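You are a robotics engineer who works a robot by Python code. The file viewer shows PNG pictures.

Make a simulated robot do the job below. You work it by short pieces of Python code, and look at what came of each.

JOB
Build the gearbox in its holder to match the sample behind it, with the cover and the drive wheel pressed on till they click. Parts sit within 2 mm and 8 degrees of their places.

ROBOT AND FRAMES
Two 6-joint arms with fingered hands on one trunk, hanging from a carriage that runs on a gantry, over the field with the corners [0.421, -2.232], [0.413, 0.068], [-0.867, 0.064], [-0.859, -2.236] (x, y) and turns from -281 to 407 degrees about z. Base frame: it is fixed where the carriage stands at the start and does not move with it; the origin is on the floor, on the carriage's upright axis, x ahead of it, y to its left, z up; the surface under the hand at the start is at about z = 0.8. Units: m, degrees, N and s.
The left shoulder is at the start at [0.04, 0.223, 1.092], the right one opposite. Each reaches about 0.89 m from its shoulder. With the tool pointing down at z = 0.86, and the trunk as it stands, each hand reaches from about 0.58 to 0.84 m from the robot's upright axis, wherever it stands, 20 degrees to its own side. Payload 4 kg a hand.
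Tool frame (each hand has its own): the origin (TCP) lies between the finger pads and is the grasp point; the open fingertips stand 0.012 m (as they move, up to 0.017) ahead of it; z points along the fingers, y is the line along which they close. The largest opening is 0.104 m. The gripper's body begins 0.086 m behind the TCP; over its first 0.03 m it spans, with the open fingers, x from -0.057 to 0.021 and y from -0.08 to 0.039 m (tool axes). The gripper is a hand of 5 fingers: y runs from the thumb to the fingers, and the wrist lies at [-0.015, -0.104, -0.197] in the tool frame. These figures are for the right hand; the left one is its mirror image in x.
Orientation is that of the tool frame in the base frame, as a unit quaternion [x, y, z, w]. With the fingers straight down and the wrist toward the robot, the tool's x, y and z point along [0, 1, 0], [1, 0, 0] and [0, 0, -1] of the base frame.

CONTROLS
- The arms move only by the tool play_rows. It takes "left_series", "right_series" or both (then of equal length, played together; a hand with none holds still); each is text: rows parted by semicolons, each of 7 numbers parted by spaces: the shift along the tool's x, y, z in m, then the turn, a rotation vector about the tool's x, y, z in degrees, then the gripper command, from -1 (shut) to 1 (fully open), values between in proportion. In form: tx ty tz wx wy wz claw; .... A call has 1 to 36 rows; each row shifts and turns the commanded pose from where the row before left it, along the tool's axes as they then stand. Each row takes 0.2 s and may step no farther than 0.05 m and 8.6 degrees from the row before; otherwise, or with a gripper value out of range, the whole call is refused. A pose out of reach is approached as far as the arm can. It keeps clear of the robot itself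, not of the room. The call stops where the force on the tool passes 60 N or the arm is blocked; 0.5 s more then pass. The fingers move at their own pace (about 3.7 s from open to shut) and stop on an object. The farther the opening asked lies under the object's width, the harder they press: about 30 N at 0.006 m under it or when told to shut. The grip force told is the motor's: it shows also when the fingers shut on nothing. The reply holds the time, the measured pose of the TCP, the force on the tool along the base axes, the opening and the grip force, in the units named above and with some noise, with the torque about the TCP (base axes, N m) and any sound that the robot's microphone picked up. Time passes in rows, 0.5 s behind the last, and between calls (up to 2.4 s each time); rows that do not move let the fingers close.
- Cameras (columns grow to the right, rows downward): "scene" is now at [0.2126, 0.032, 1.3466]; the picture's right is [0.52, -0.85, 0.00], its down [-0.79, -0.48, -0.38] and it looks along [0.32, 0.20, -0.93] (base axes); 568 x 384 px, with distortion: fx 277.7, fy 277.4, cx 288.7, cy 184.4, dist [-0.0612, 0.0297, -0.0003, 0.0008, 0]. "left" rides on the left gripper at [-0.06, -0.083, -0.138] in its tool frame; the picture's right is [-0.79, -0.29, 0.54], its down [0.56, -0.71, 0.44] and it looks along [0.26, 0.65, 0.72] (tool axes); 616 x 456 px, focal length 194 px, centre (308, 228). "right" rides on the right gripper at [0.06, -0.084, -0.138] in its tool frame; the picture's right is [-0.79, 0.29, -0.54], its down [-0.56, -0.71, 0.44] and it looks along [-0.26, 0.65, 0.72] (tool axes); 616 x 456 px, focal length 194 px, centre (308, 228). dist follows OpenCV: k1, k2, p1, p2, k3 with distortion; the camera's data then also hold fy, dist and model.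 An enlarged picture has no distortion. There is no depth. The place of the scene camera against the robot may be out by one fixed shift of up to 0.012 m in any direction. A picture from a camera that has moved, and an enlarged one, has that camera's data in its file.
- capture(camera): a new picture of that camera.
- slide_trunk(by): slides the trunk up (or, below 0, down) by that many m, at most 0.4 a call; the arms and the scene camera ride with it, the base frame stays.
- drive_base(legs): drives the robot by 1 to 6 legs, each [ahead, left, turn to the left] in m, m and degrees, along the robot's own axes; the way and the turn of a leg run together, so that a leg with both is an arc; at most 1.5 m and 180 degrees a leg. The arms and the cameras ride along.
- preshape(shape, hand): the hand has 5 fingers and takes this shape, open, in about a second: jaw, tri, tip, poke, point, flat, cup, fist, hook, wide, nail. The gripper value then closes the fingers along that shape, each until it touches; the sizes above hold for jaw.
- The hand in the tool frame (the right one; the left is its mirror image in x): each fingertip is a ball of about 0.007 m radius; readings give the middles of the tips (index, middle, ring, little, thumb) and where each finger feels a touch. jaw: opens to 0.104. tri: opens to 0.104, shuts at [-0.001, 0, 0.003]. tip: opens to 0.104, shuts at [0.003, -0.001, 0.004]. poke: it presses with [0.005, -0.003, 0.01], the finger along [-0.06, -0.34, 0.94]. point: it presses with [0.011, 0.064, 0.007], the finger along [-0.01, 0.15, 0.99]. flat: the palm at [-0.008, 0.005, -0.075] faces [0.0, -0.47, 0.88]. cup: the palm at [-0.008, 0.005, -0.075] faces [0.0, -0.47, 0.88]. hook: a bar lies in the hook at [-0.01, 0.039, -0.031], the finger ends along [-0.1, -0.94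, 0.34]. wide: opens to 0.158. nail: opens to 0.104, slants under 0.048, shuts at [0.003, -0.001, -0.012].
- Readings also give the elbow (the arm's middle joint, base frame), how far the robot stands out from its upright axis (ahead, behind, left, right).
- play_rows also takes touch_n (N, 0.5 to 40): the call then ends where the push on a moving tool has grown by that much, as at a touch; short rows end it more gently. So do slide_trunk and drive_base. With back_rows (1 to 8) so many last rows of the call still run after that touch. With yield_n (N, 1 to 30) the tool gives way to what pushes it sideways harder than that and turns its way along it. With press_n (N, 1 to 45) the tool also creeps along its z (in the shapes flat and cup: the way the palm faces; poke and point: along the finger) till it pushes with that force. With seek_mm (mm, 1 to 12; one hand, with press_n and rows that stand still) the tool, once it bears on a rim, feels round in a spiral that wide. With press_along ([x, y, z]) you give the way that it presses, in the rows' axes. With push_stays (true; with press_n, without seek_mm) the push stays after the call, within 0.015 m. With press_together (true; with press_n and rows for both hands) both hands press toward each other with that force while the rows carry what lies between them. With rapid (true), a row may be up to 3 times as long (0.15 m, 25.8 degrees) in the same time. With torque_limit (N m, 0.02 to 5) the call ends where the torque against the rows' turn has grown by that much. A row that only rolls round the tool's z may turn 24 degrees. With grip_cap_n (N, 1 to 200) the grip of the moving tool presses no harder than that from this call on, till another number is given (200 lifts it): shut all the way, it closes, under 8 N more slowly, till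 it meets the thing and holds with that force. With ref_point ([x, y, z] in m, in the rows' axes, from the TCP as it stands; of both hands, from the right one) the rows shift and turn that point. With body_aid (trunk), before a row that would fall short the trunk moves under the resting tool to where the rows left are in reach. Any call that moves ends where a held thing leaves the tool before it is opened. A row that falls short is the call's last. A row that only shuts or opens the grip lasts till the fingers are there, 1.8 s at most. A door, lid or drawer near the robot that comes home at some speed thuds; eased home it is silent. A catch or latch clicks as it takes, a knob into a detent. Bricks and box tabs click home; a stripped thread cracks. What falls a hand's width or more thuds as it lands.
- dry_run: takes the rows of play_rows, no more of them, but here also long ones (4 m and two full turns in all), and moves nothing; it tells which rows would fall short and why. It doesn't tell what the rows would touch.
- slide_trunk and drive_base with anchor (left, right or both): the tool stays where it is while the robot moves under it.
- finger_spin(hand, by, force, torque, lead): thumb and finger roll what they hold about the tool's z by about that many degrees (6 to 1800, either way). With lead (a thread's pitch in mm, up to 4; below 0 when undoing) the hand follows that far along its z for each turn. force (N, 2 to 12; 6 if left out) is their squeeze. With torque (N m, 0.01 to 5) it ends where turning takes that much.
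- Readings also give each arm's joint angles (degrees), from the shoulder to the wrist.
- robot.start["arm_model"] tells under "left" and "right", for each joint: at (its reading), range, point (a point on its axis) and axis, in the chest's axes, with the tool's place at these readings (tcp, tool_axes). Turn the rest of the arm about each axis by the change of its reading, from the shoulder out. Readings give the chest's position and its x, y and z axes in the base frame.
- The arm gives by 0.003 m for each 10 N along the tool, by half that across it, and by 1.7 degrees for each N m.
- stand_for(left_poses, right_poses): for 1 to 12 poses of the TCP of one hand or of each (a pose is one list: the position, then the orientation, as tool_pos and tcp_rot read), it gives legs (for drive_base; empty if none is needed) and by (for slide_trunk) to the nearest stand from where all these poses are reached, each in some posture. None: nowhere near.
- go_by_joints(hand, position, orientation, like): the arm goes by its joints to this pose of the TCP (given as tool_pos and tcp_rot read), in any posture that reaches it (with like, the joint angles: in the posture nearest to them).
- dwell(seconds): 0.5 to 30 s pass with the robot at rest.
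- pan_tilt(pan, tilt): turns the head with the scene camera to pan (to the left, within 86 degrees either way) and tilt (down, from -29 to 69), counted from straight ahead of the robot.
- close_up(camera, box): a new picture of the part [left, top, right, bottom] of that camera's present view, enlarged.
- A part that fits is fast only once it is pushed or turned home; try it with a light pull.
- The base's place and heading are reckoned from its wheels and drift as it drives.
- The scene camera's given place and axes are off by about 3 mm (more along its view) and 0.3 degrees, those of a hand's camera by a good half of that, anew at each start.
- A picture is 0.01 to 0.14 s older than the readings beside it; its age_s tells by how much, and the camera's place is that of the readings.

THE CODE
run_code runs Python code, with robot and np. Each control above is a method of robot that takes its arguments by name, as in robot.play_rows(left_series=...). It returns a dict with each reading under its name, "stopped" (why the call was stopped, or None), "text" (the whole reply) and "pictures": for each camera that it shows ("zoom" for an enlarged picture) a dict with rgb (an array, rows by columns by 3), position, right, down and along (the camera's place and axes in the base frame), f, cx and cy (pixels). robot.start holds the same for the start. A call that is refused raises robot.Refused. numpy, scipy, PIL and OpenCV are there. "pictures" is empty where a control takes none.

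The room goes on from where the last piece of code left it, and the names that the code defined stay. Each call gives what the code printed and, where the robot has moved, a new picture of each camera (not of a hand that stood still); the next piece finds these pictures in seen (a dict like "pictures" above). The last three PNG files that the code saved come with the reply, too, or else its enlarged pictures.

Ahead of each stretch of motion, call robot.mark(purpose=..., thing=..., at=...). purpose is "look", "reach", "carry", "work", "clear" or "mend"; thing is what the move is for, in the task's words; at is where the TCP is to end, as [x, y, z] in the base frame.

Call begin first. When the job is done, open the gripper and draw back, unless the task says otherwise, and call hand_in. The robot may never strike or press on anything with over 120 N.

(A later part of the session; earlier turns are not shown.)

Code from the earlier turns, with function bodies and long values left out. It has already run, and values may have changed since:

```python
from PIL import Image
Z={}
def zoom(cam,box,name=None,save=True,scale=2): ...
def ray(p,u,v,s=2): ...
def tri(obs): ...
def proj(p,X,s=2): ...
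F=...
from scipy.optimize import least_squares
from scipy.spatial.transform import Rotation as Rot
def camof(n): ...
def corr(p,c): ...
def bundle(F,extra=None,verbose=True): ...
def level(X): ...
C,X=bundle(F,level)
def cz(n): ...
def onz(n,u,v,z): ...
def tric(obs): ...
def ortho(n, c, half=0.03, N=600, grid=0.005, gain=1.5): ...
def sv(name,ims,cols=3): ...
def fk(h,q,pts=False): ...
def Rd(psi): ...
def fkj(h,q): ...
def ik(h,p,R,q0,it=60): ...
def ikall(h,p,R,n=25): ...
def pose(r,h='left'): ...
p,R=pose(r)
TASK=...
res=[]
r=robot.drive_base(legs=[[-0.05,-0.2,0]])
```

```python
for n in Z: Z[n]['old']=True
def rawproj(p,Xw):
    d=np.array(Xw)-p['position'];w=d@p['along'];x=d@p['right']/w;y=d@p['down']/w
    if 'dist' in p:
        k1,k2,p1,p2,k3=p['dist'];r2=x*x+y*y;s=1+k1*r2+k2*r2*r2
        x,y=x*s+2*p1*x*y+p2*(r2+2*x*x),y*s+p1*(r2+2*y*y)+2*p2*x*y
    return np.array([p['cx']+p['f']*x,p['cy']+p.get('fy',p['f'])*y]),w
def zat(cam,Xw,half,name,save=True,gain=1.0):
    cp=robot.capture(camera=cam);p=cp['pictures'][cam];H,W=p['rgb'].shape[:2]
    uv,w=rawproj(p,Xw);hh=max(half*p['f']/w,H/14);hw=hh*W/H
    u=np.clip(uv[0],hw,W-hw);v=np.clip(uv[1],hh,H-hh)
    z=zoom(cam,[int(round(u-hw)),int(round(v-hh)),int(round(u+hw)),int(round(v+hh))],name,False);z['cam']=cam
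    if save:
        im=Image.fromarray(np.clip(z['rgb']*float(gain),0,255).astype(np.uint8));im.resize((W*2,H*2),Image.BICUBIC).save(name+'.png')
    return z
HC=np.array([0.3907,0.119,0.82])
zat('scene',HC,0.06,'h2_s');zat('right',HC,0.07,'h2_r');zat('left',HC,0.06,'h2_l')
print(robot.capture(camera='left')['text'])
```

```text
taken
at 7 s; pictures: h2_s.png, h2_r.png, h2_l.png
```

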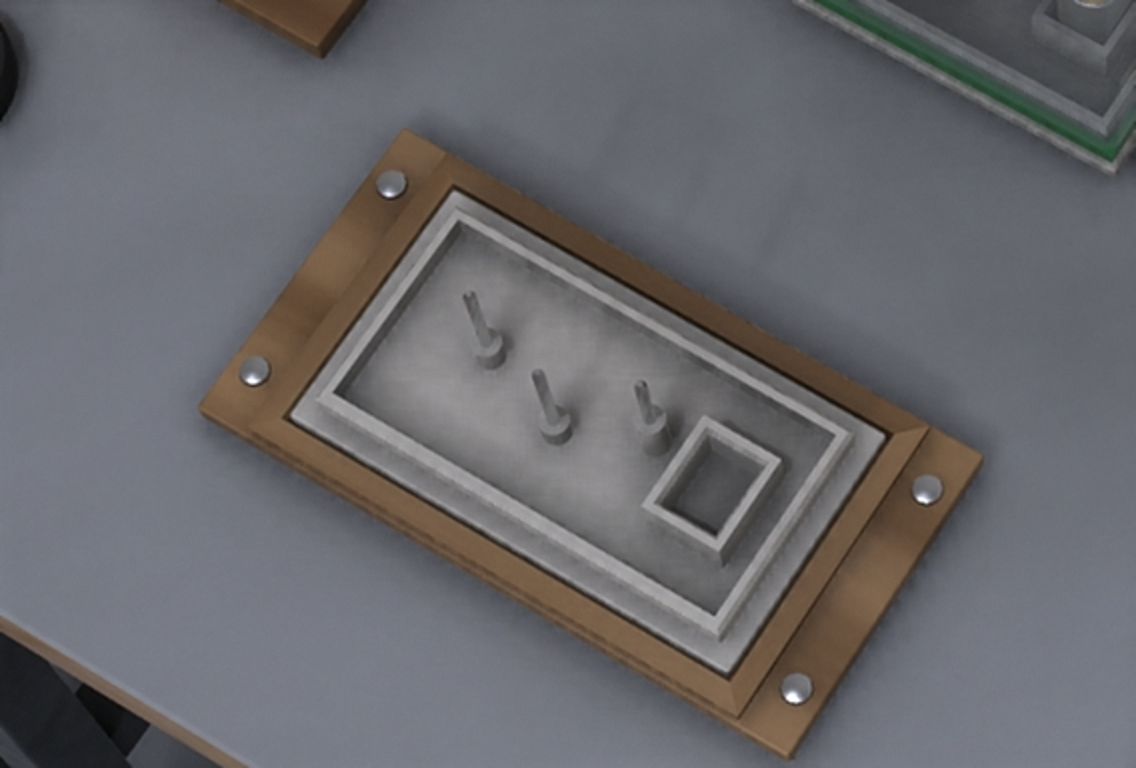

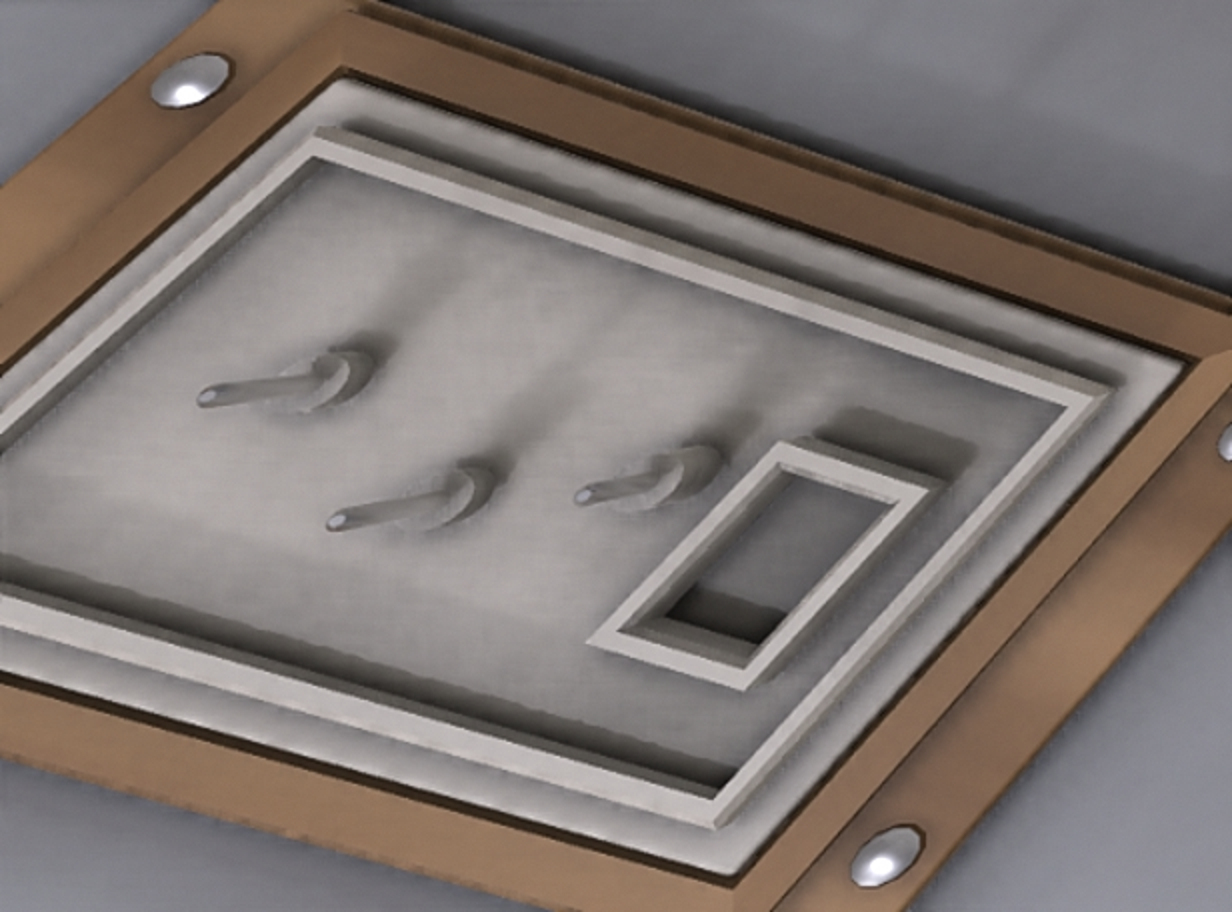

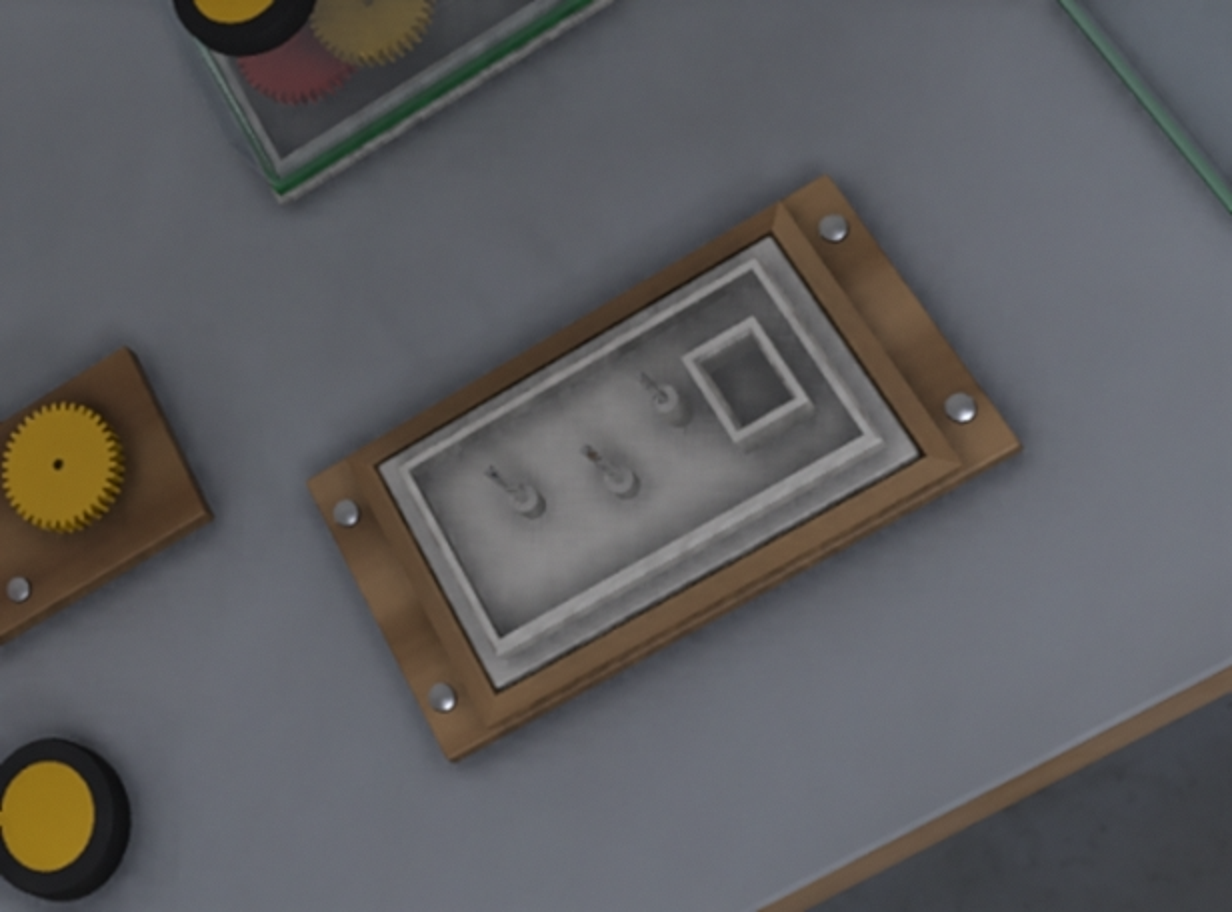

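```python
def add(n,**kw):
    for k,v in kw.items():
        F[k]=[o for o in F.get(k,[]) if o[0]!=n]+[(n,*v)]
add('h2_s',hs1=(391,184),hs2=(255,371),hs3=(927,490),hs4=(796,689),pin1=(469,294),pin2=(538,372),pin3=(641,383),wi1=(460,219),wi2=(335,393),wi3=(715,616),wi4=(836,435),so1=(706,415),so2=(643,505),so3=(720,552),so4=(781,461),rackc1=(320,46))
add('h2_r',hs1=(191,81),hs4=(888,857),pin1=(207,397),pin2=(337,521),pin3=(583,496),wi1=(312,155),wi3=(712,800),wi4=(1067,405),so1=(778,440),so2=(586,642),so3=(743,691),so4=(932,488))
add('h2_l',hs1=(346,513),hs2=(442,697),hs3=(833,228),hs4=(961,407),wi1=(409,470),wi2=(501,637),wi3=(865,435),wi4=(751,267),so1=(683,355),so2=(735,443),so3=(809,401),so4=(754,317),yellow=(58,464),wheel=(47,816),rs1=(18,589))
zat('scene',[0.42,0.34,0.82],0.095,'g2_s');zat('right',[0.399,-0.0735,0.82],0.10,'c2_r');zat('scene',[0.399,-0.0735,0.82],0.075,'c2_s')
```

```text
at 7 s; pictures: g2_s.png, c2_r.png, c2_s.png
```

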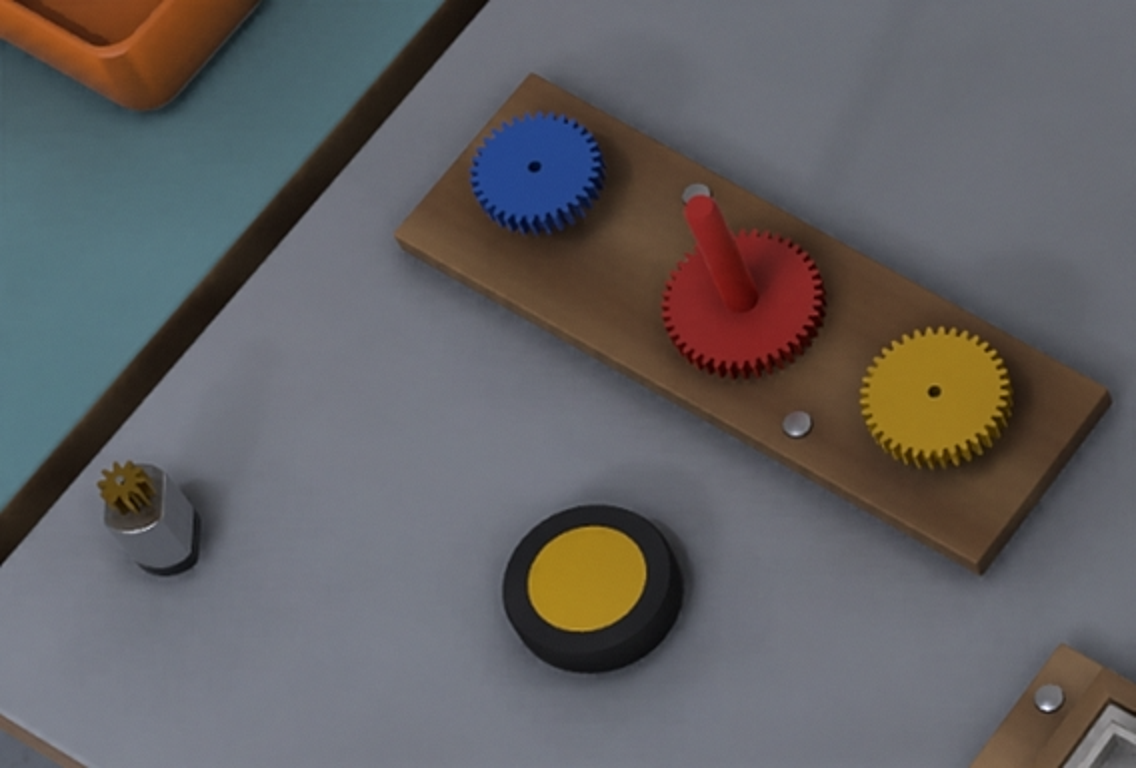

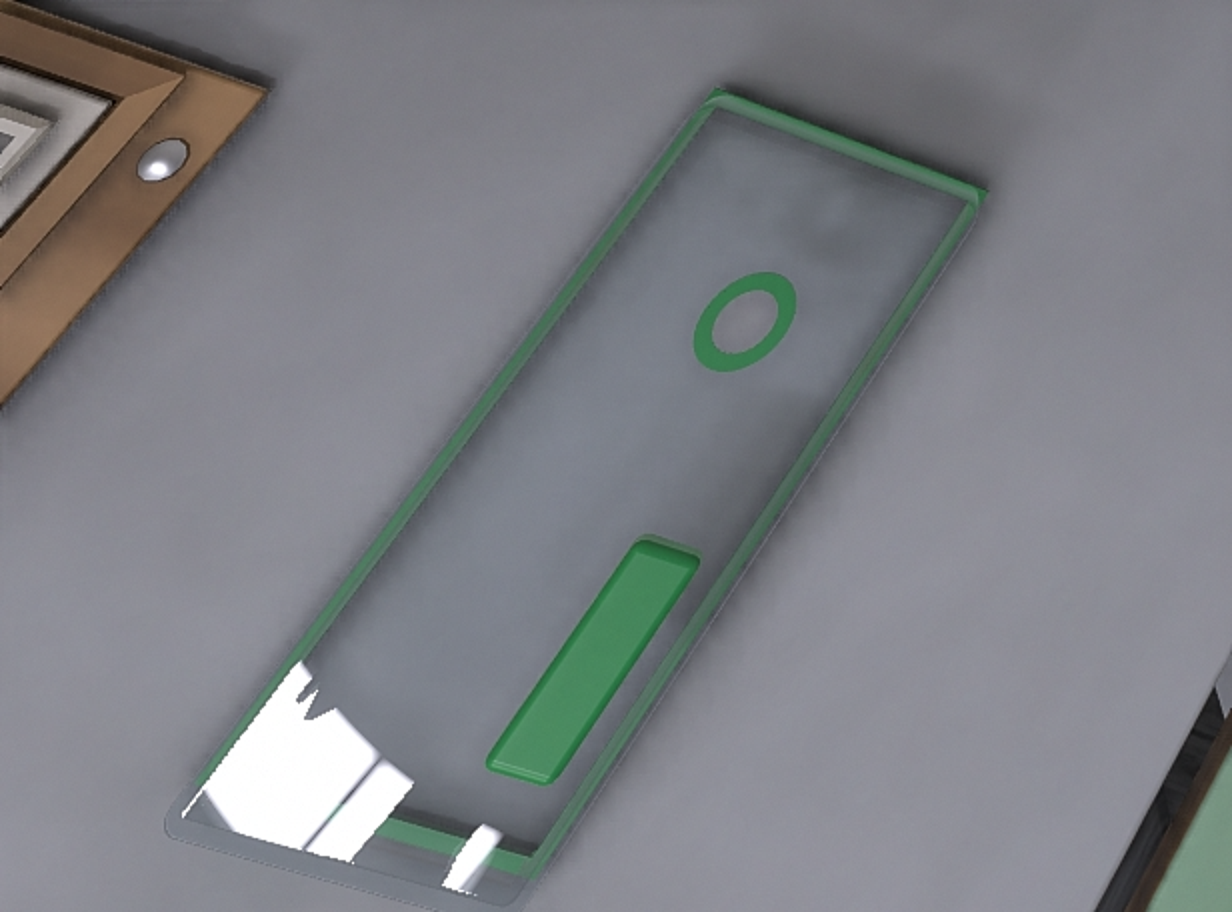

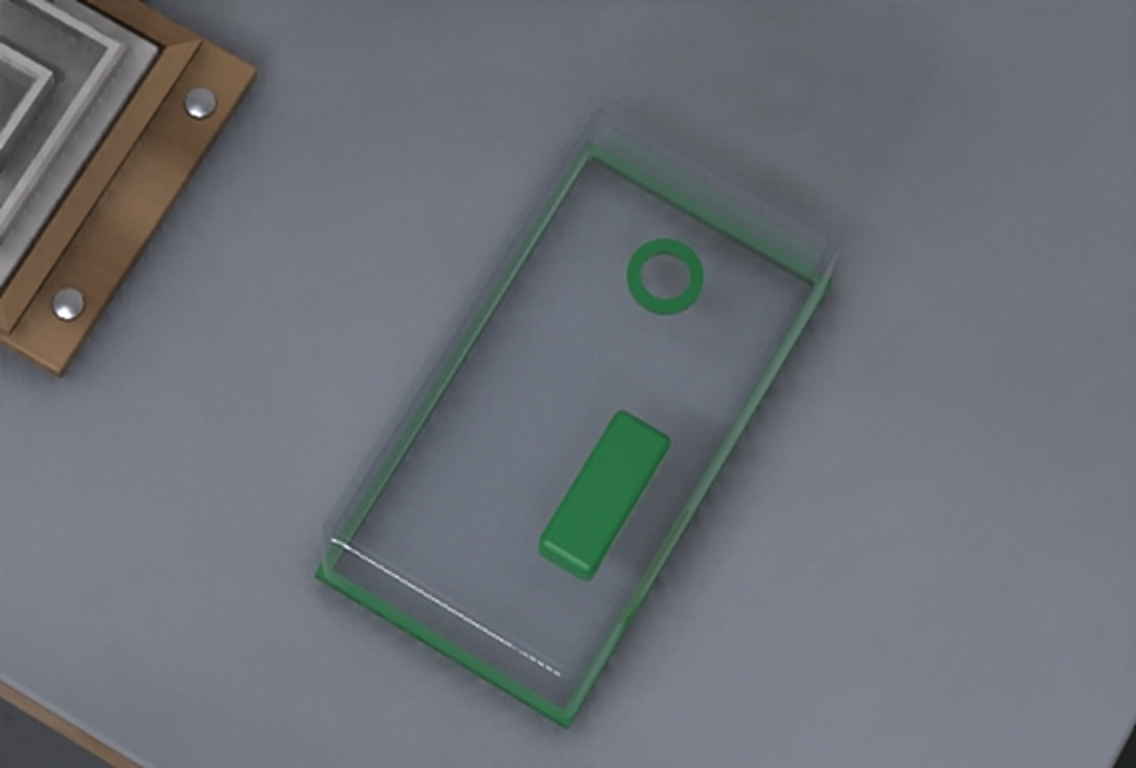

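```python
add('g2_s',blue=(534.5,166.5),yellow=(934.5,391.5),redtop=(699,207),rs1=(797,423),wheel=(587,579),mot=(120,481),hs1=(1049,698),rackc1=(980,565),rackc2=(1110,394),rackc3=(395,236))
add('c2_r',hs3=(162,160),cring=(745,321.5),cc3=(716,88),cc4=(988,192))
add('c2_s',hs3=(200,103),hs4=(68,304),cring=(665.5,276),cc1=(315,574),cc2=(568,726))
F['cc1']=[o for o in F['cc1'] if o[0]!='cover_s']
CAMS=['scene','left','right']
SIG={'scene':np.array([.007]*3+[np.radians(.3)]*3),'left':np.array([.0015]*3+[np.radians(.17)]*3),'right':np.array([.0015]*3+[np.radians(.17)]*3)}
OLD=np.zeros(3);SH={}
def shotof(n): return (camof(n),)+tuple(np.round(Z[n]['position'],3))
def corr2(n,C,OLD,SH):
    q=corr(Z[n],C[camof(n)]+SH.get(shotof(n),0))
    if Z[n].get('old'):
        Rz=Rot.from_rotvec([0,0,OLD[2]]).as_matrix()
        q['position']=Rz@q['position']+[OLD[0],OLD[1],0]
        for a in ('right','down','along'): q[a]=Rz@q[a]
    return q
def cz(n): return corr2(n,C,OLD,SH)
LEV=[['hs1','hs2','hs3','hs4'],['wi1','wi2','wi3','wi4'],['rackc1','rackc2','rackc3'],['rs1','rs2'],['cc1','cc2','cc3','cc4'],['pin1','pin2','pin3'],['so1','so2','so3','so4']]
def bundle(show=None):
    global C,X,OLD,SH
    keys=list(F);X0=np.array([X[k] if k in X else (tric(F[k])[0] if len(F[k])>1 else onz(*F[k][0],0.81)) for k in keys])
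    names=sorted({o[0] for k in keys for o in F[k]});shots=sorted({shotof(n) for n in names})
    ob={n:([i for i,k in enumerate(keys) for o in F[k] if o[0]==n],np.array([o[1:3] for k in keys for o in F[k] if o[0]==n])) for n in names}
    ns=21+6*len(shots);ssig=np.tile([1e-4]*3+[np.radians(.02)]*3,len(shots))
    def un(x): return {c:x[6*i:6*i+6] for i,c in enumerate(CAMS)},x[18:21],dict(zip(shots,x[21:ns].reshape(-1,6))),x[ns:].reshape(-1,3)
    def res(x):
        C_,O_,S_,X_=un(x)
        r=[C_[c]/SIG[c] for c in CAMS]+[O_/[.005,.005,.01],x[21:ns]/ssig]
        for n in names:
            i,uv=ob[n];w=(X0[i]-Z[n]['position'])@Z[n]['along']
            sg=np.hypot(1.3,0.00012*2*Z[n]['f']/w)
            r.append(((proj(corr2(n,C_,O_,S_),X_[i])-uv)/sg[:,None]).ravel())
        for g in LEV:
            z=np.array([X_[keys.index(k),2] for k in g if k in keys]);r.append((z-z.mean())/0.0001)
        return np.concatenate(r)
    s=least_squares(res,np.r_[np.concatenate([C[c] for c in CAMS]),OLD,np.zeros(ns-21),X0.ravel()],x_scale=1e-3,loss='soft_l1',f_scale=2,max_nfev=15)
    C,OLD,SH,X_=un(s.x);X=dict(zip(keys,X_))
    for c in CAMS: print(c,C[c][:3]*1000,np.degrees(C[c][3:]))
    print('old',OLD)
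    for k in (show or keys): print(k,X[k],[round(float(np.linalg.norm(proj(cz(n),X[k])-[u,v])),1) for n,u,v in F[k]])
bundle()
```

```text
scene [-5.9057 -2.5608  0.1744] [ 0.1729  0.2785 -0.02  ]
left [ 0.1306 -0.6207 -0.8937] [-0.1155 -0.0263 -0.0314]
right [-0.7336  0.0112  0.6523] [0.0503 0.1914 0.089 ]
old [ 0.0001 -0.0017  0.0006]
blue [0.47   0.3913 0.8252] [0.5, 0.1, 0.7]
yellow [0.4705 0.2635 0.8234] [0.2, 0.3, 0.4, 0.3]
redtop [0.4699 0.3272 0.8583] [0.9, 1.7, 0.6]
rs1 [0.4494 0.2953 0.8095] [0.2, 0.2, 0.7, 0.3]
rs2 [0.4909 0.3595 0.8095] [0.1, 0.1]
rackc1 [0.4416 0.2325 0.8069] [1.8, 0.6, 2.4, 2.2]
rackc2 [0.5008 0.2329 0.8068] [3.4, 0.8, 2.0, 4.2]
rackc3 [0.4404 0.4213 0.8069] [1.4, 2.4, 0.7]
wheel [0.3847 0.3128 0.8115] [0.5, 0.2, 0.4, 0.3]
pin1 [0.3941 0.1473 0.847 ] [0.3, 1.2, 1.1, 0.2]
pin2 [0.3863 0.1225 0.847 ] [0.8, 1.3, 0.8, 0.1]
pin3 [0.3962 0.1008 0.847 ] [0.5, 0.3, 1.5, 0.6]
hs1 [0.4201 0.1955 0.8068] [0.8, 1.2, 2.1, 0.8, 1.2, 0.4, 1.3]
hs2 [0.3621 0.195  0.8068] [0.6, 1.1, 0.5, 0.3]
hs3 [0.4209 0.0396 0.8068] [0.7, 1.0, 1.0, 0.9, 0.2, 0.9]
hs4 [0.3629 0.0392 0.8068] [1.4, 0.2, 1.9, 2.2, 0.6, 0.9]
wi1 [0.4177 0.1718 0.8169] [1.4, 0.7, 1.9, 0.9, 0.8]
wi2 [0.3649 0.1714 0.8169] [1.7, 0.9, 1.2, 1.4]
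wi3 [0.3653 0.0627 0.8169] [1.6, 0.6, 0.6, 0.5, 0.6]
wi4 [0.4182 0.0631 0.8169] [1.1, 3.1, 0.6, 1.6, 2.3]
so1 [0.4047 0.0911 0.8219] [2.8, 1.9, 1.1, 2.9, 2.4]
so2 [0.378  0.0911 0.8219] [1.7, 1.8, 1.2, 0.9, 0.9]
so3 [0.3779 0.0694 0.8219] [1.0, 0.2, 0.5, 0.6, 0.6]
so4 [0.4048 0.0694 0.8218] [1.2, 0.4, 1.8, 2.4, 1.3]
pl1 [0.4262 0.1802 0.8086] [1.3, 1.3, 0.3]
pl2 [0.3565 0.1797 0.8094] [1.1, 1.0]
pl3 [0.3572 0.0545 0.8082] [0.7, 0.6]
pl4 [0.4262 0.055  0.8105] [0.6, 0.6]
S_wheel [0.5535 0.1381 0.8655] [2.0, 1.3, 0.6]
S_pin2 [0.5465 0.1131 0.8406] [2.8, 1.1, 2.0, 0.6]
S_pin3 [0.556  0.0916 0.8408] [0.0, 0.4, 0.5]
S_mot [0.5511 0.0711 0.8381] [0.3, 0.3, 0.1]
S_wi2 [0.5245 0.1623 0.8112] [0.8, 0.7, 0.4, 0.5]
S_wi3 [0.5252 0.0537 0.8116] [2.6, 1.6, 1.3]
mot [0.34   0.417  0.8343] [0.7, 1.6, 1.8]
cring [ 0.43   -0.0789  0.8404] [0.3, 0.3, 0.4, 0.5]
cc1 [ 0.3394 -0.0424  0.8038] [1.8, 2.2]
cc2 [ 0.3389 -0.1087  0.8038] [1.0, 0.6, 0.4]
cc3 [ 0.4615 -0.043   0.8038] [1.8, 0.3, 1.1]
cc4 [ 0.4611 -0.1093  0.8038] [0.0]
at 7 s; pictures: none, as the robot has not moved
```

```python
CH=np.array(r['chest position'])
Pm=np.array([0.340,0.417,0.93])
q1,e,m=ik('left',Pm-CH,Rd(35),[20,0,0,90,0,-70,0]);print(q1,e,m)
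q0=np.array(r['left_joint angles'])
for t in np.linspace(0,1,9):
    p_,R_,P_=fk('left',q0+t*(q1-q0),True);print(p_+CH,R_[:,2],P_[3]+CH,P_[5]+CH)
zat('scene',[0.34,0.417,0.82],0.02,'m2_s',False)
sv('o1',[ortho(n,[0.340,0.417,0.8238],half=0.015,N=480,grid=0.0025) for n in ('motor_s','motor_l','m2_s')])
```

```text
[-21.4276  54.7579   0.      93.7596  21.7039 -44.8372  56.0355] 1.3375150643488659e-06 44.57237573351449
[0.1945 0.0961 1.4118] [-0.0008 -0.0008 -1.    ] [-0.0745  0.3538  1.5054] [0.0902 0.1113 1.6092]
[0.226  0.0111 1.4511] [-0.0789 -0.6422 -0.7625] [-0.0337  0.3645  1.4845] [0.1366 0.1374 1.6128]
[ 0.2756 -0.0208  1.5229] [-0.035  -0.9877 -0.1524] [-0.0011  0.3705  1.4531] [0.1881 0.1702 1.6   ]
[0.3577 0.0181 1.5784] [ 0.2599 -0.8496  0.4589] [0.0211 0.3718 1.4139] [0.2398 0.2079 1.5667]
[0.4555 0.115  1.567 ] [ 0.6801 -0.3343  0.6525] [0.0309 0.3683 1.3699] [0.2847 0.2482 1.5109]
[0.5294 0.2346 1.4669] [0.927  0.2233 0.3012] [0.0277 0.3602 1.3245] [0.3147 0.2879 1.4333]
[0.5415 0.3385 1.2976] [ 0.8035  0.4938 -0.3324] [0.0115 0.3474 1.2814] [0.322  0.3236 1.3381]
[0.4757 0.4017 1.1034] [ 0.4005  0.37   -0.8383] [-0.0166  0.3302  1.2438] [0.3001 0.3518 1.2327]
[0.34  0.417 0.93 ] [-0. -0. -1.] [-0.0548  0.3089  1.2147] [0.2457 0.3693 1.1272]
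at 7 s; pictures: o1.png
```

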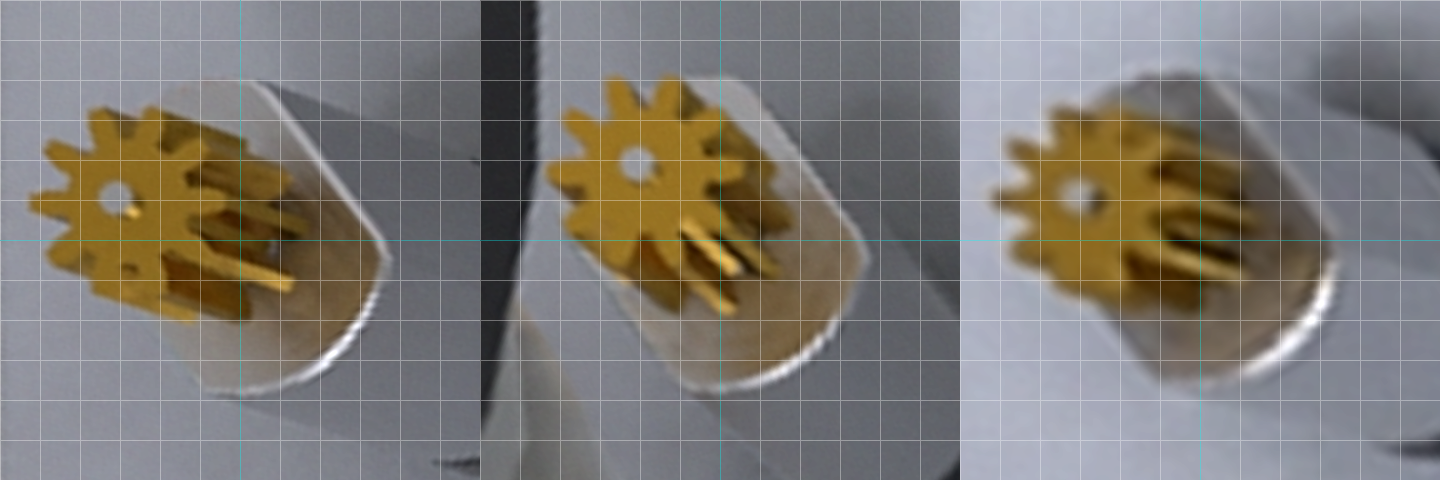

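```python
def quat(R): return Rot.from_matrix(R).as_quat().tolist()
def show(r,h='left'):
    p,R=pose(r,h)
    print('stop:',r['stopped'],'| t',r['time_s'],'p',p,'psi %.1f'%np.degrees(np.arctan2(R[1,1],R[0,1])),'z',R[:,2],'F',r[h+'_force'],'T',r[h+'_torque'],'w',r[h+'_gripper_width'],'gf',r[h+'_gripper_force'])
    print('  tips',r[h+'_fingertips'],'q',r[h+'_joint angles'])
    ex={k:v for k,v in r.items() if k not in robot.start}
    if ex: print('  ',ex)
robot.mark(purpose='reach',thing='motor',at=[0.340,0.417,0.827])
try:
    r=robot.go_by_joints(hand='left',position=[0.340,0.417,0.96],orientation=quat(Rd(37)),like=q1.tolist());show(r);print(r['chest position'])
except robot.Refused as e: print(e)
```

```text
stop: None | t 13.4 p [0.3403 0.4177 0.9582] psi 36.9 z [-0.0009 -0.0018 -1.    ] F [-0.2, -1.4, -0.6] T [-0.01, -0.05, 0.02] w 0.104 gf 0.1
  tips [[-0.0111, 0.0578, 0.0029], [0.0101, 0.0594, 0.004], [0.0265, -0.0068, -0.0551], [0.0426, -0.0104, -0.0624], [-0.0001, -0.0601, 0.0024]] q [-26.2, 62.2, 0.0, 98.1, 22.8, -45.7, 65.5]
[-0.0505, -0.1956, 1.4106]
at 13 s; pictures: scene, left
```

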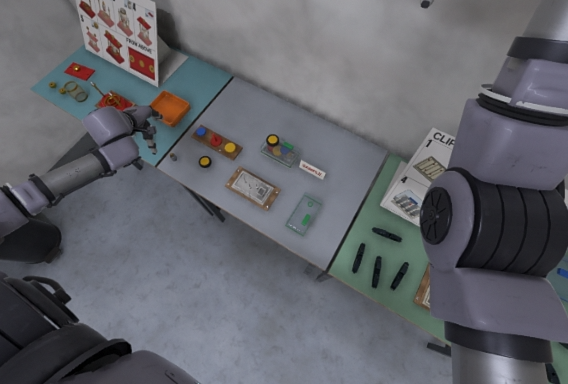

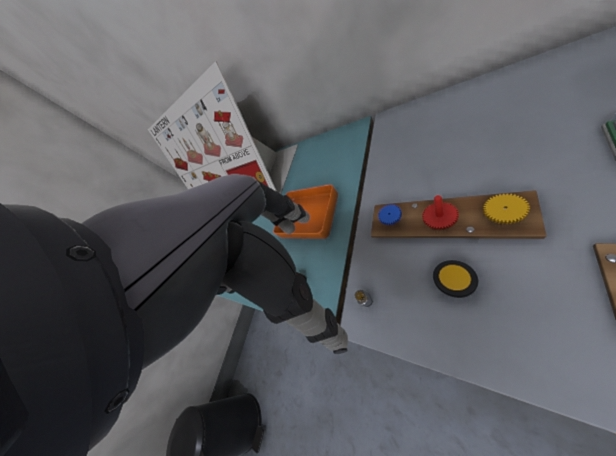

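```python
zat('left',X['mot'],0.03,'m3_l',gain=1.4);zoom('left',[365,175,555,310],'g3_l');zoom('left',[556,235,616,280],'h3_l')
for n,ks in (('m3_l',['mot']),('g3_l',['blue','yellow','redtop','rs1','rs2','wheel']),('h3_l',['hs1'])):
    for k in ks: print(n,k,proj(cz(n),X[k]))
p,R=pose(r);print(R.T@(Z['m3_l']['position']-p), R.T@Z['m3_l']['along'],R.T@Z['m3_l']['right'])
```

```text
m3_l mot [614.7046 452.7297]
g3_l blue [173.1733 263.6578]
g3_l yellow [939.5821 220.7258]
g3_l redtop [495.6108 155.4883]
g3_l rs1 [705.833  364.5066]
g3_l rs2 [339.3717 210.7499]
g3_l wheel [602.953  679.2056]
h3_l hs1 [1300.9378  445.754 ]
[-0.0606 -0.0837 -0.1394] [0.2574 0.6469 0.7179] [-0.7911 -0.2856  0.541 ]
at 13 s; pictures: m3_l.png, g3_l.png, h3_l.png
```

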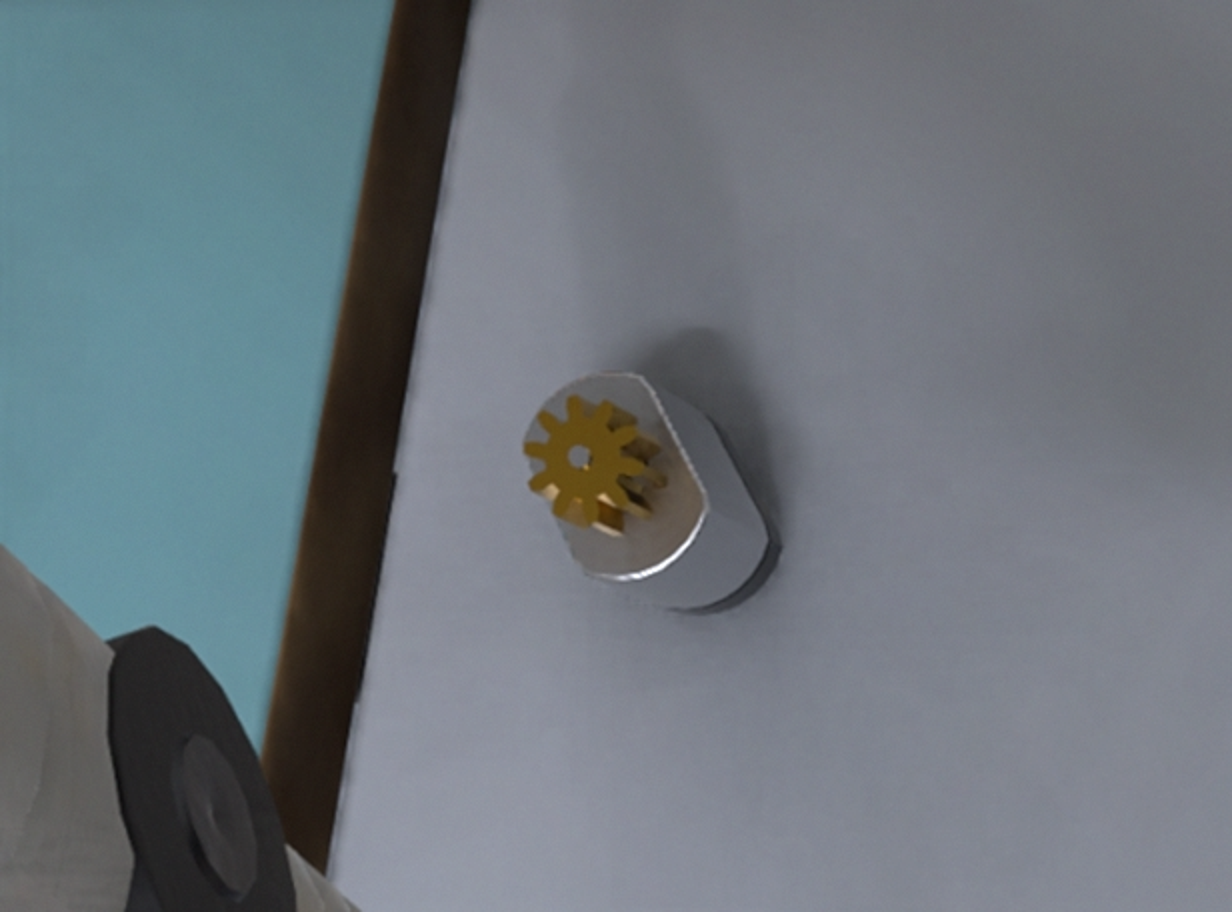

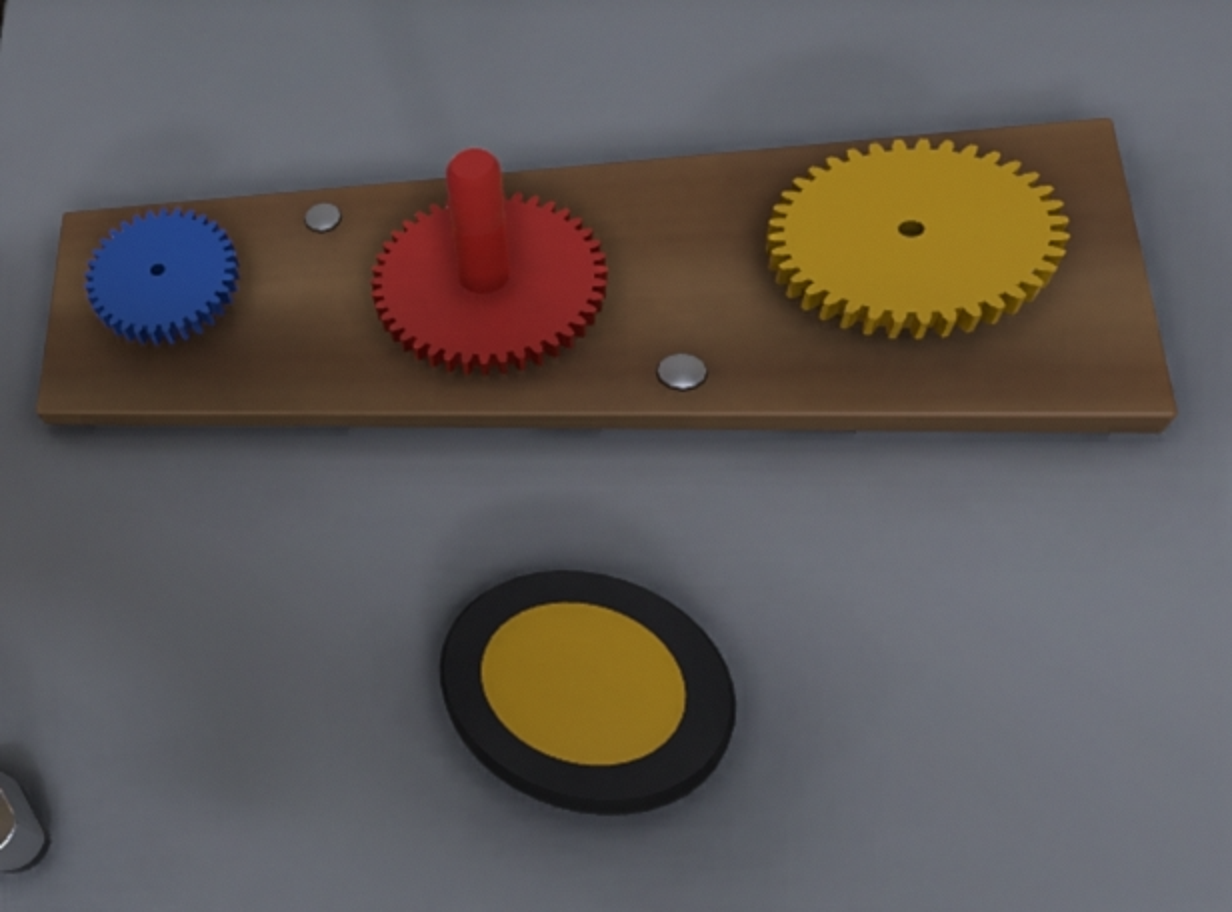

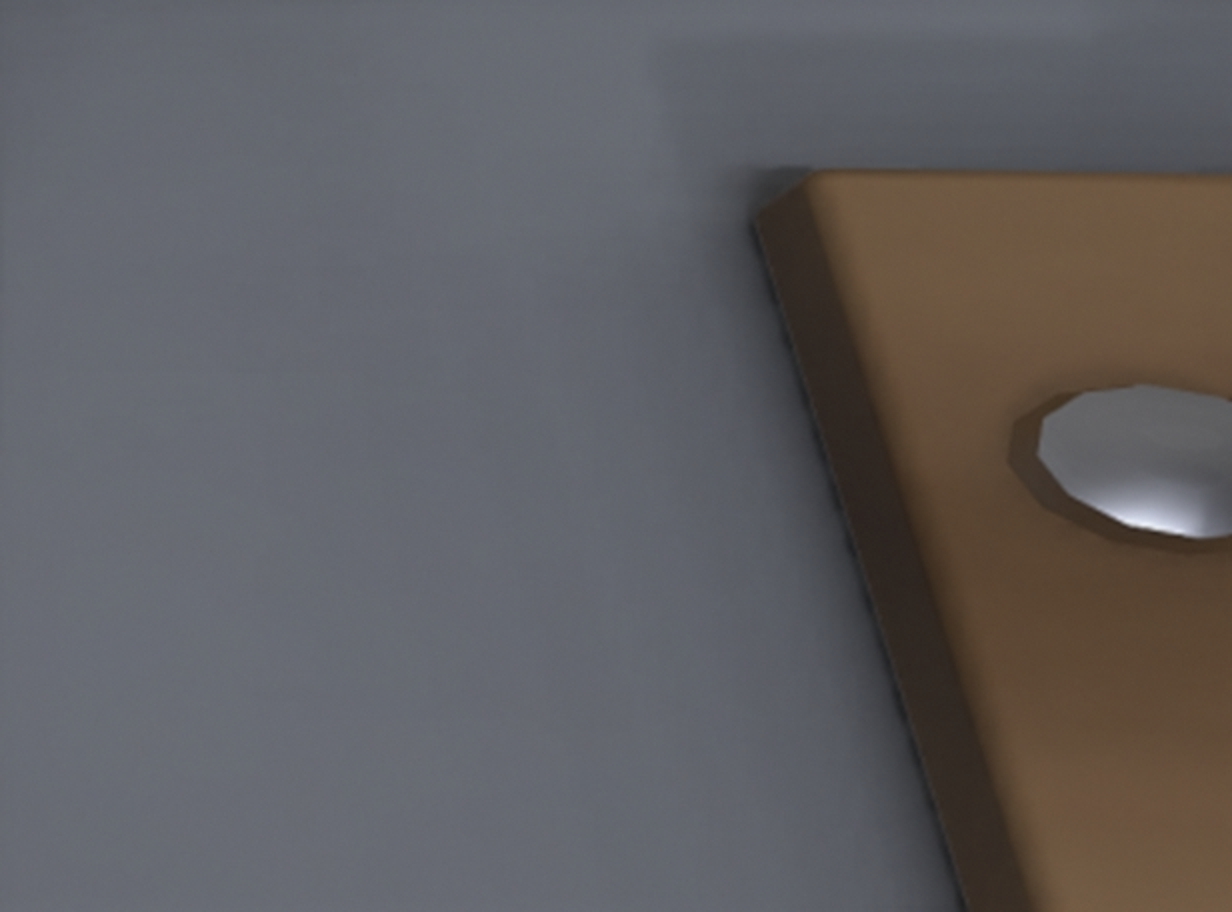

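```python
add('m3_l',mot=(579,457))
add('g3_l',blue=(157.5,269.5),yellow=(911,228.5),redtop=(473,164),rs1=(682,371),rs2=(323,217),wheel=(582,681))
def bundle(show=None):
    global C,X,OLD,SH
    keys=list(F);X0=np.array([X[k] if k in X else (tric(F[k])[0] if len(F[k])>1 else onz(*F[k][0],0.81)) for k in keys])
    names=sorted({o[0] for k in keys for o in F[k]});shots=sorted({shotof(n) for n in names})
    ob={n:([i for i,k in enumerate(keys) for o in F[k] if o[0]==n],np.array([o[1:3] for k in keys for o in F[k] if o[0]==n])) for n in names}
    ns=21+6*len(shots);ssig=np.concatenate([[3e-4]*3+[np.radians(.03)]*3 if s[0]=='scene' else [1.2e-3]*3+[np.radians(.2)]*3 for s in shots])
    def un(x): return {c:x[6*i:6*i+6] for i,c in enumerate(CAMS)},x[18:21],dict(zip(shots,x[21:ns].reshape(-1,6))),x[ns:].reshape(-1,3)
    def res(x):
        C_,O_,S_,X_=un(x)
        r=[C_[c]/SIG[c] for c in CAMS]+[O_/[.005,.005,.01],x[21:ns]/ssig]
        for n in names:
            i,uv=ob[n];w=(X0[i]-Z[n]['position'])@Z[n]['along']
            sg=np.hypot(1.3,0.0001*2*Z[n]['f']/w)
            r.append(((proj(corr2(n,C_,O_,S_),X_[i])-uv)/sg[:,None]).ravel())
        for g in LEV:
            z=np.array([X_[keys.index(k),2] for k in g if k in keys]);r.append((z-z.mean())/0.0001)
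        return np.concatenate(r)
    s=least_squares(res,np.r_[np.concatenate([C[c] for c in CAMS]),OLD,np.concatenate([SH.get(s,np.zeros(6)) for s in shots]),X0.ravel()],x_scale=1e-3,loss='soft_l1',f_scale=2,max_nfev=25)
    C,OLD,SH,X_=un(s.x);X=dict(zip(keys,X_))
    for c in CAMS: print(c,C[c][:3]*1000,np.degrees(C[c][3:]))
    for k in shots: print(k[0],np.array(k[1:]),np.round(SH[k][:3]*1000,1),np.round(np.degrees(SH[k][3:]),2))
    print('old',OLD)
    for k in (show or keys): print(k,X[k],[round(float(np.linalg.norm(proj(cz(n),X[k])-[u,v])),1) for n,u,v in F[k]])
for k in ('rackc1','rackc2','rackc3','pl1','pl2','pl3','pl4'): F.pop(k)
LEV=[g for g in LEV if g[0]!='rackc1']
bundle()
print({n:(Z[n]['position'],Z[n]['along']) for n in ('m3_l','g3_l','h3_l')}, seen['left']['position'])
```

```text
scene [-5.4875 -1.6481 -0.3674] [ 0.2131  0.1471 -0.0206]
left [ 0.0888 -0.1352 -1.4093] [-0.0934 -0.0197  0.0049]
right [-0.737   0.0316  0.8254] [0.0363 0.0407 0.0518]
left [0.112 0.035 1.551] [-0.3  0.1 -0.1] [-0.07 -0.04  0.08]
left [0.162 0.231 1.231] [ 0.  -0.1 -0.3] [-0.13 -0.05 -0.01]
left [0.31  0.319 1.098] [ 0.4 -0.1 -0.4] [ 0.07  0.06 -0.06]
right [ 0.505 -0.07   1.59 ] [-0.3  0.3  0.5] [-0.03  0.05  0.14]
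right [0.556 0.125 1.269] [-0.2 -0.3  0.1] [ 0.08  0.   -0.06]
scene [ 0.162 -0.164  1.666] [-0. -0. -0.] [ 0.01 -0.01 -0.  ]
scene [0.213 0.032 1.347] [0. 0. 0.] [-0.01  0.01  0.  ]
old [-0.0002 -0.0001 -0.0001]
blue [0.4692 0.3938 0.8247] [0.2, 0.3, 0.6, 0.2]
yellow [0.4699 0.2657 0.8225] [0.4, 0.4, 0.2, 0.2, 0.1]
redtop [0.4693 0.3296 0.8575] [1.3, 1.7, 0.5, 0.5]
rs1 [0.4486 0.2976 0.8088] [0.5, 0.3, 0.1, 0.2, 0.6]
rs2 [0.4903 0.3619 0.8088] [0.5, 0.1, 0.5]
wheel [0.3838 0.3148 0.8113] [0.3, 1.2, 0.3, 0.7, 1.5]
pin1 [0.3934 0.1491 0.8459] [0.5, 0.9, 0.9, 0.3]
pin2 [0.3856 0.1243 0.8459] [0.8, 1.2, 0.7, 0.2]
pin3 [0.3955 0.1025 0.8459] [0.6, 0.5, 1.4, 0.6]
hs1 [0.4193 0.1975 0.8058] [0.3, 1.3, 0.7, 1.1, 1.3, 0.4, 1.3]
hs2 [0.3613 0.1971 0.8057] [0.6, 1.0, 0.5, 0.2]
hs3 [0.4201 0.0413 0.8058] [0.7, 0.8, 0.8, 0.8, 0.2, 0.9]
hs4 [0.3621 0.0409 0.8057] [1.3, 0.2, 1.7, 1.7, 0.3, 0.6]
wi1 [0.417  0.1738 0.8158] [1.0, 0.8, 1.7, 0.6, 0.7]
wi2 [0.3641 0.1734 0.8158] [1.9, 0.8, 1.1, 1.4]
wi3 [0.3644 0.0645 0.8159] [1.5, 0.7, 0.4, 0.6, 0.8]
wi4 [0.4174 0.0649 0.8158] [1.0, 2.9, 0.5, 1.6, 2.0]
so1 [0.4039 0.0928 0.8208] [2.8, 1.8, 1.1, 2.8, 2.3]
so2 [0.3772 0.0929 0.8208] [1.6, 1.8, 1.2, 1.0, 1.1]
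so3 [0.3771 0.0711 0.8208] [1.0, 0.3, 0.7, 0.7, 0.7]
so4 [0.4041 0.0711 0.8207] [1.2, 0.5, 1.7, 2.3, 1.5]
S_wheel [0.5532 0.1399 0.8644] [2.0, 1.3, 0.6]
S_pin2 [0.5462 0.1149 0.8393] [3.0, 1.1, 2.0, 0.6]
S_pin3 [0.5557 0.0934 0.8395] [0.2, 0.3, 0.4]
S_mot [0.5508 0.0728 0.8367] [0.4, 0.3, 0.1]
S_wi2 [0.524  0.1643 0.8101] [0.8, 0.9, 0.7, 0.5]
S_wi3 [0.5249 0.0554 0.8101] [2.5, 1.6, 1.1]
mot [0.339  0.4196 0.8339] [0.7, 1.4, 2.2, 0.6]
cring [ 0.4292 -0.0774  0.8394] [0.3, 0.1, 0.1, 0.2]
cc1 [ 0.3385 -0.0409  0.8026] [1.6, 2.1]
cc2 [ 0.338  -0.1074  0.8026] [0.8, 0.7, 0.2]
cc3 [ 0.4607 -0.0414  0.8026] [1.6, 0.4, 1.1]
cc4 [ 0.4602 -0.1077  0.8026] [0.0]
{'m3_l': (array([0.3099, 0.3192, 1.0978]), array([ 0.3619,  0.5931, -0.7193])), 'g3_l': (array([0.3099, 0.3192, 1.0978]), array([ 0.3619,  0.5931, -0.7193])), 'h3_l': (array([0.3099, 0.3192, 1.0978]), array([ 0.3619,  0.5931, -0.7193]))} [0.3099 0.3192 1.0978]
at 13 s; pictures: none, as the robot has not moved
```

```python
from scipy.spatial.transform import Slerp
from scipy.interpolate import PchipInterpolator
CMD=[np.array([0.340,0.417,0.96]),Rd(37)];G=1.0
def gw(w): return float(np.clip(-1+2*w/0.104,-1,1))
TC=np.array([-0.06,-0.0833,-0.1382])
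p0=robot.start['pictures']['left'];RC=Rd(0).T@np.stack([p0['right'],p0['down'],p0['along']],1);U,_,Vt=np.linalg.svd(RC);RC=U@Vt
def campose(p=None):
    p=p or robot.capture(camera='left')['pictures']['left']
    Rm=np.stack([p['right'],p['down'],p['along']],1);U,_,Vt=np.linalg.svd(Rm);R=U@Vt@RC.T
    return p['position']-R@TC,R
def torows(poses,gs):
    p,R=CMD;rows=[]
    for (p2,R2),g in zip(poses,gs):
        d=R.T@(p2-p);w=np.degrees(Rot.from_matrix(R.T@R2).as_rotvec())
        rows.append(' '.join('%.6f'%v for v in d)+' '+' '.join('%.4f'%v for v in w)+' %.4f'%g);p,R=p2,R2
    return ';'.join(rows)
def path(wps,n,ease=True):
    P=np.array([CMD[0]]+[np.array(w[0],float) for w in wps]);Rs=[CMD[1]]
    for w in wps: Rs.append(Rs[-1] if w[1] is None else (Rd(w[1]) if np.isscalar(w[1]) else w[1]))
    L=[max(np.linalg.norm(P[i+1]-P[i]),0.2*Rot.from_matrix(Rs[i].T@Rs[i+1]).magnitude(),1e-6) for i in range(len(P)-1)]
    s=np.r_[0,np.cumsum(L)]/sum(L);s[-1]=1;t=np.arange(1,n+1)/n
    if ease: t=np.clip(0.5-0.5*np.cos(np.pi*t),0,1)
    f=PchipInterpolator(s,P);sl=Slerp(s,Rot.from_matrix(Rs))
    return [(f(x),sl(x).as_matrix()) for x in t]
def go(wps,n,g=None,hold=0,ease=True,gfrom=0,quiet=False,**kw):
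    global G,r,CMD
    poses=path(wps,n,ease) if wps else [tuple(CMD)]*n
    poses+= [poses[-1]]*hold
    g=G if g is None else g
    gs=[G if i<gfrom else g for i in range(len(poses))]
    r=robot.play_rows(left_series=torows(poses,gs),**kw)
    G=g;CMD=[poses[-1][0].copy(),poses[-1][1].copy()]
    if not quiet or r['stopped']:
        show(r);pc,Rc=campose()
        print('  cmd',CMD[0],'cam',pc,'diff mm',np.round((pc-CMD[0])*1000,2),'rot',np.round(np.degrees(Rot.from_matrix(Rc@CMD[1].T).as_rotvec()),2),'chest z',r['chest position'][2])
    return r
go([([0.339,0.4196,0.86],37)],12,g=gw(0.032),hold=1)
zat('left',X['mot'],0.04,'m4_l',gain=1.4);zat('left',[0.44,0.33,0.82],0.11,'g4_l');
```

```text
stop: None | t 16.1 p [0.34   0.4201 0.8599] psi 36.9 z [-0.0018  0.0009 -1.    ] F [-0.2, 0.5, -0.2] T [0.01, 0.01, 0.02] w 0.032 gf 0.0
  tips [[-0.0077, 0.0236, 0.004], [0.0105, 0.0231, 0.0041], [0.0265, -0.0068, -0.0551], [0.0426, -0.0104, -0.0624], [-0.0007, -0.0222, 0.0032]] q [-12.2, 41.9, 0.0, 79.9, 16.6, -40.5, 46.1]
   {"left joints allow a turn about the tool's z of": [80.0, -120.0]}
  cmd [0.339  0.4196 0.86  ] cam [0.3399 0.4191 0.8605] diff mm [ 0.95 -0.47  0.47] rot [-0.06 -0.12  0.03] chest z 1.4106
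at 16 s; pictures: scene, left, m4_l.png, g4_l.png
```

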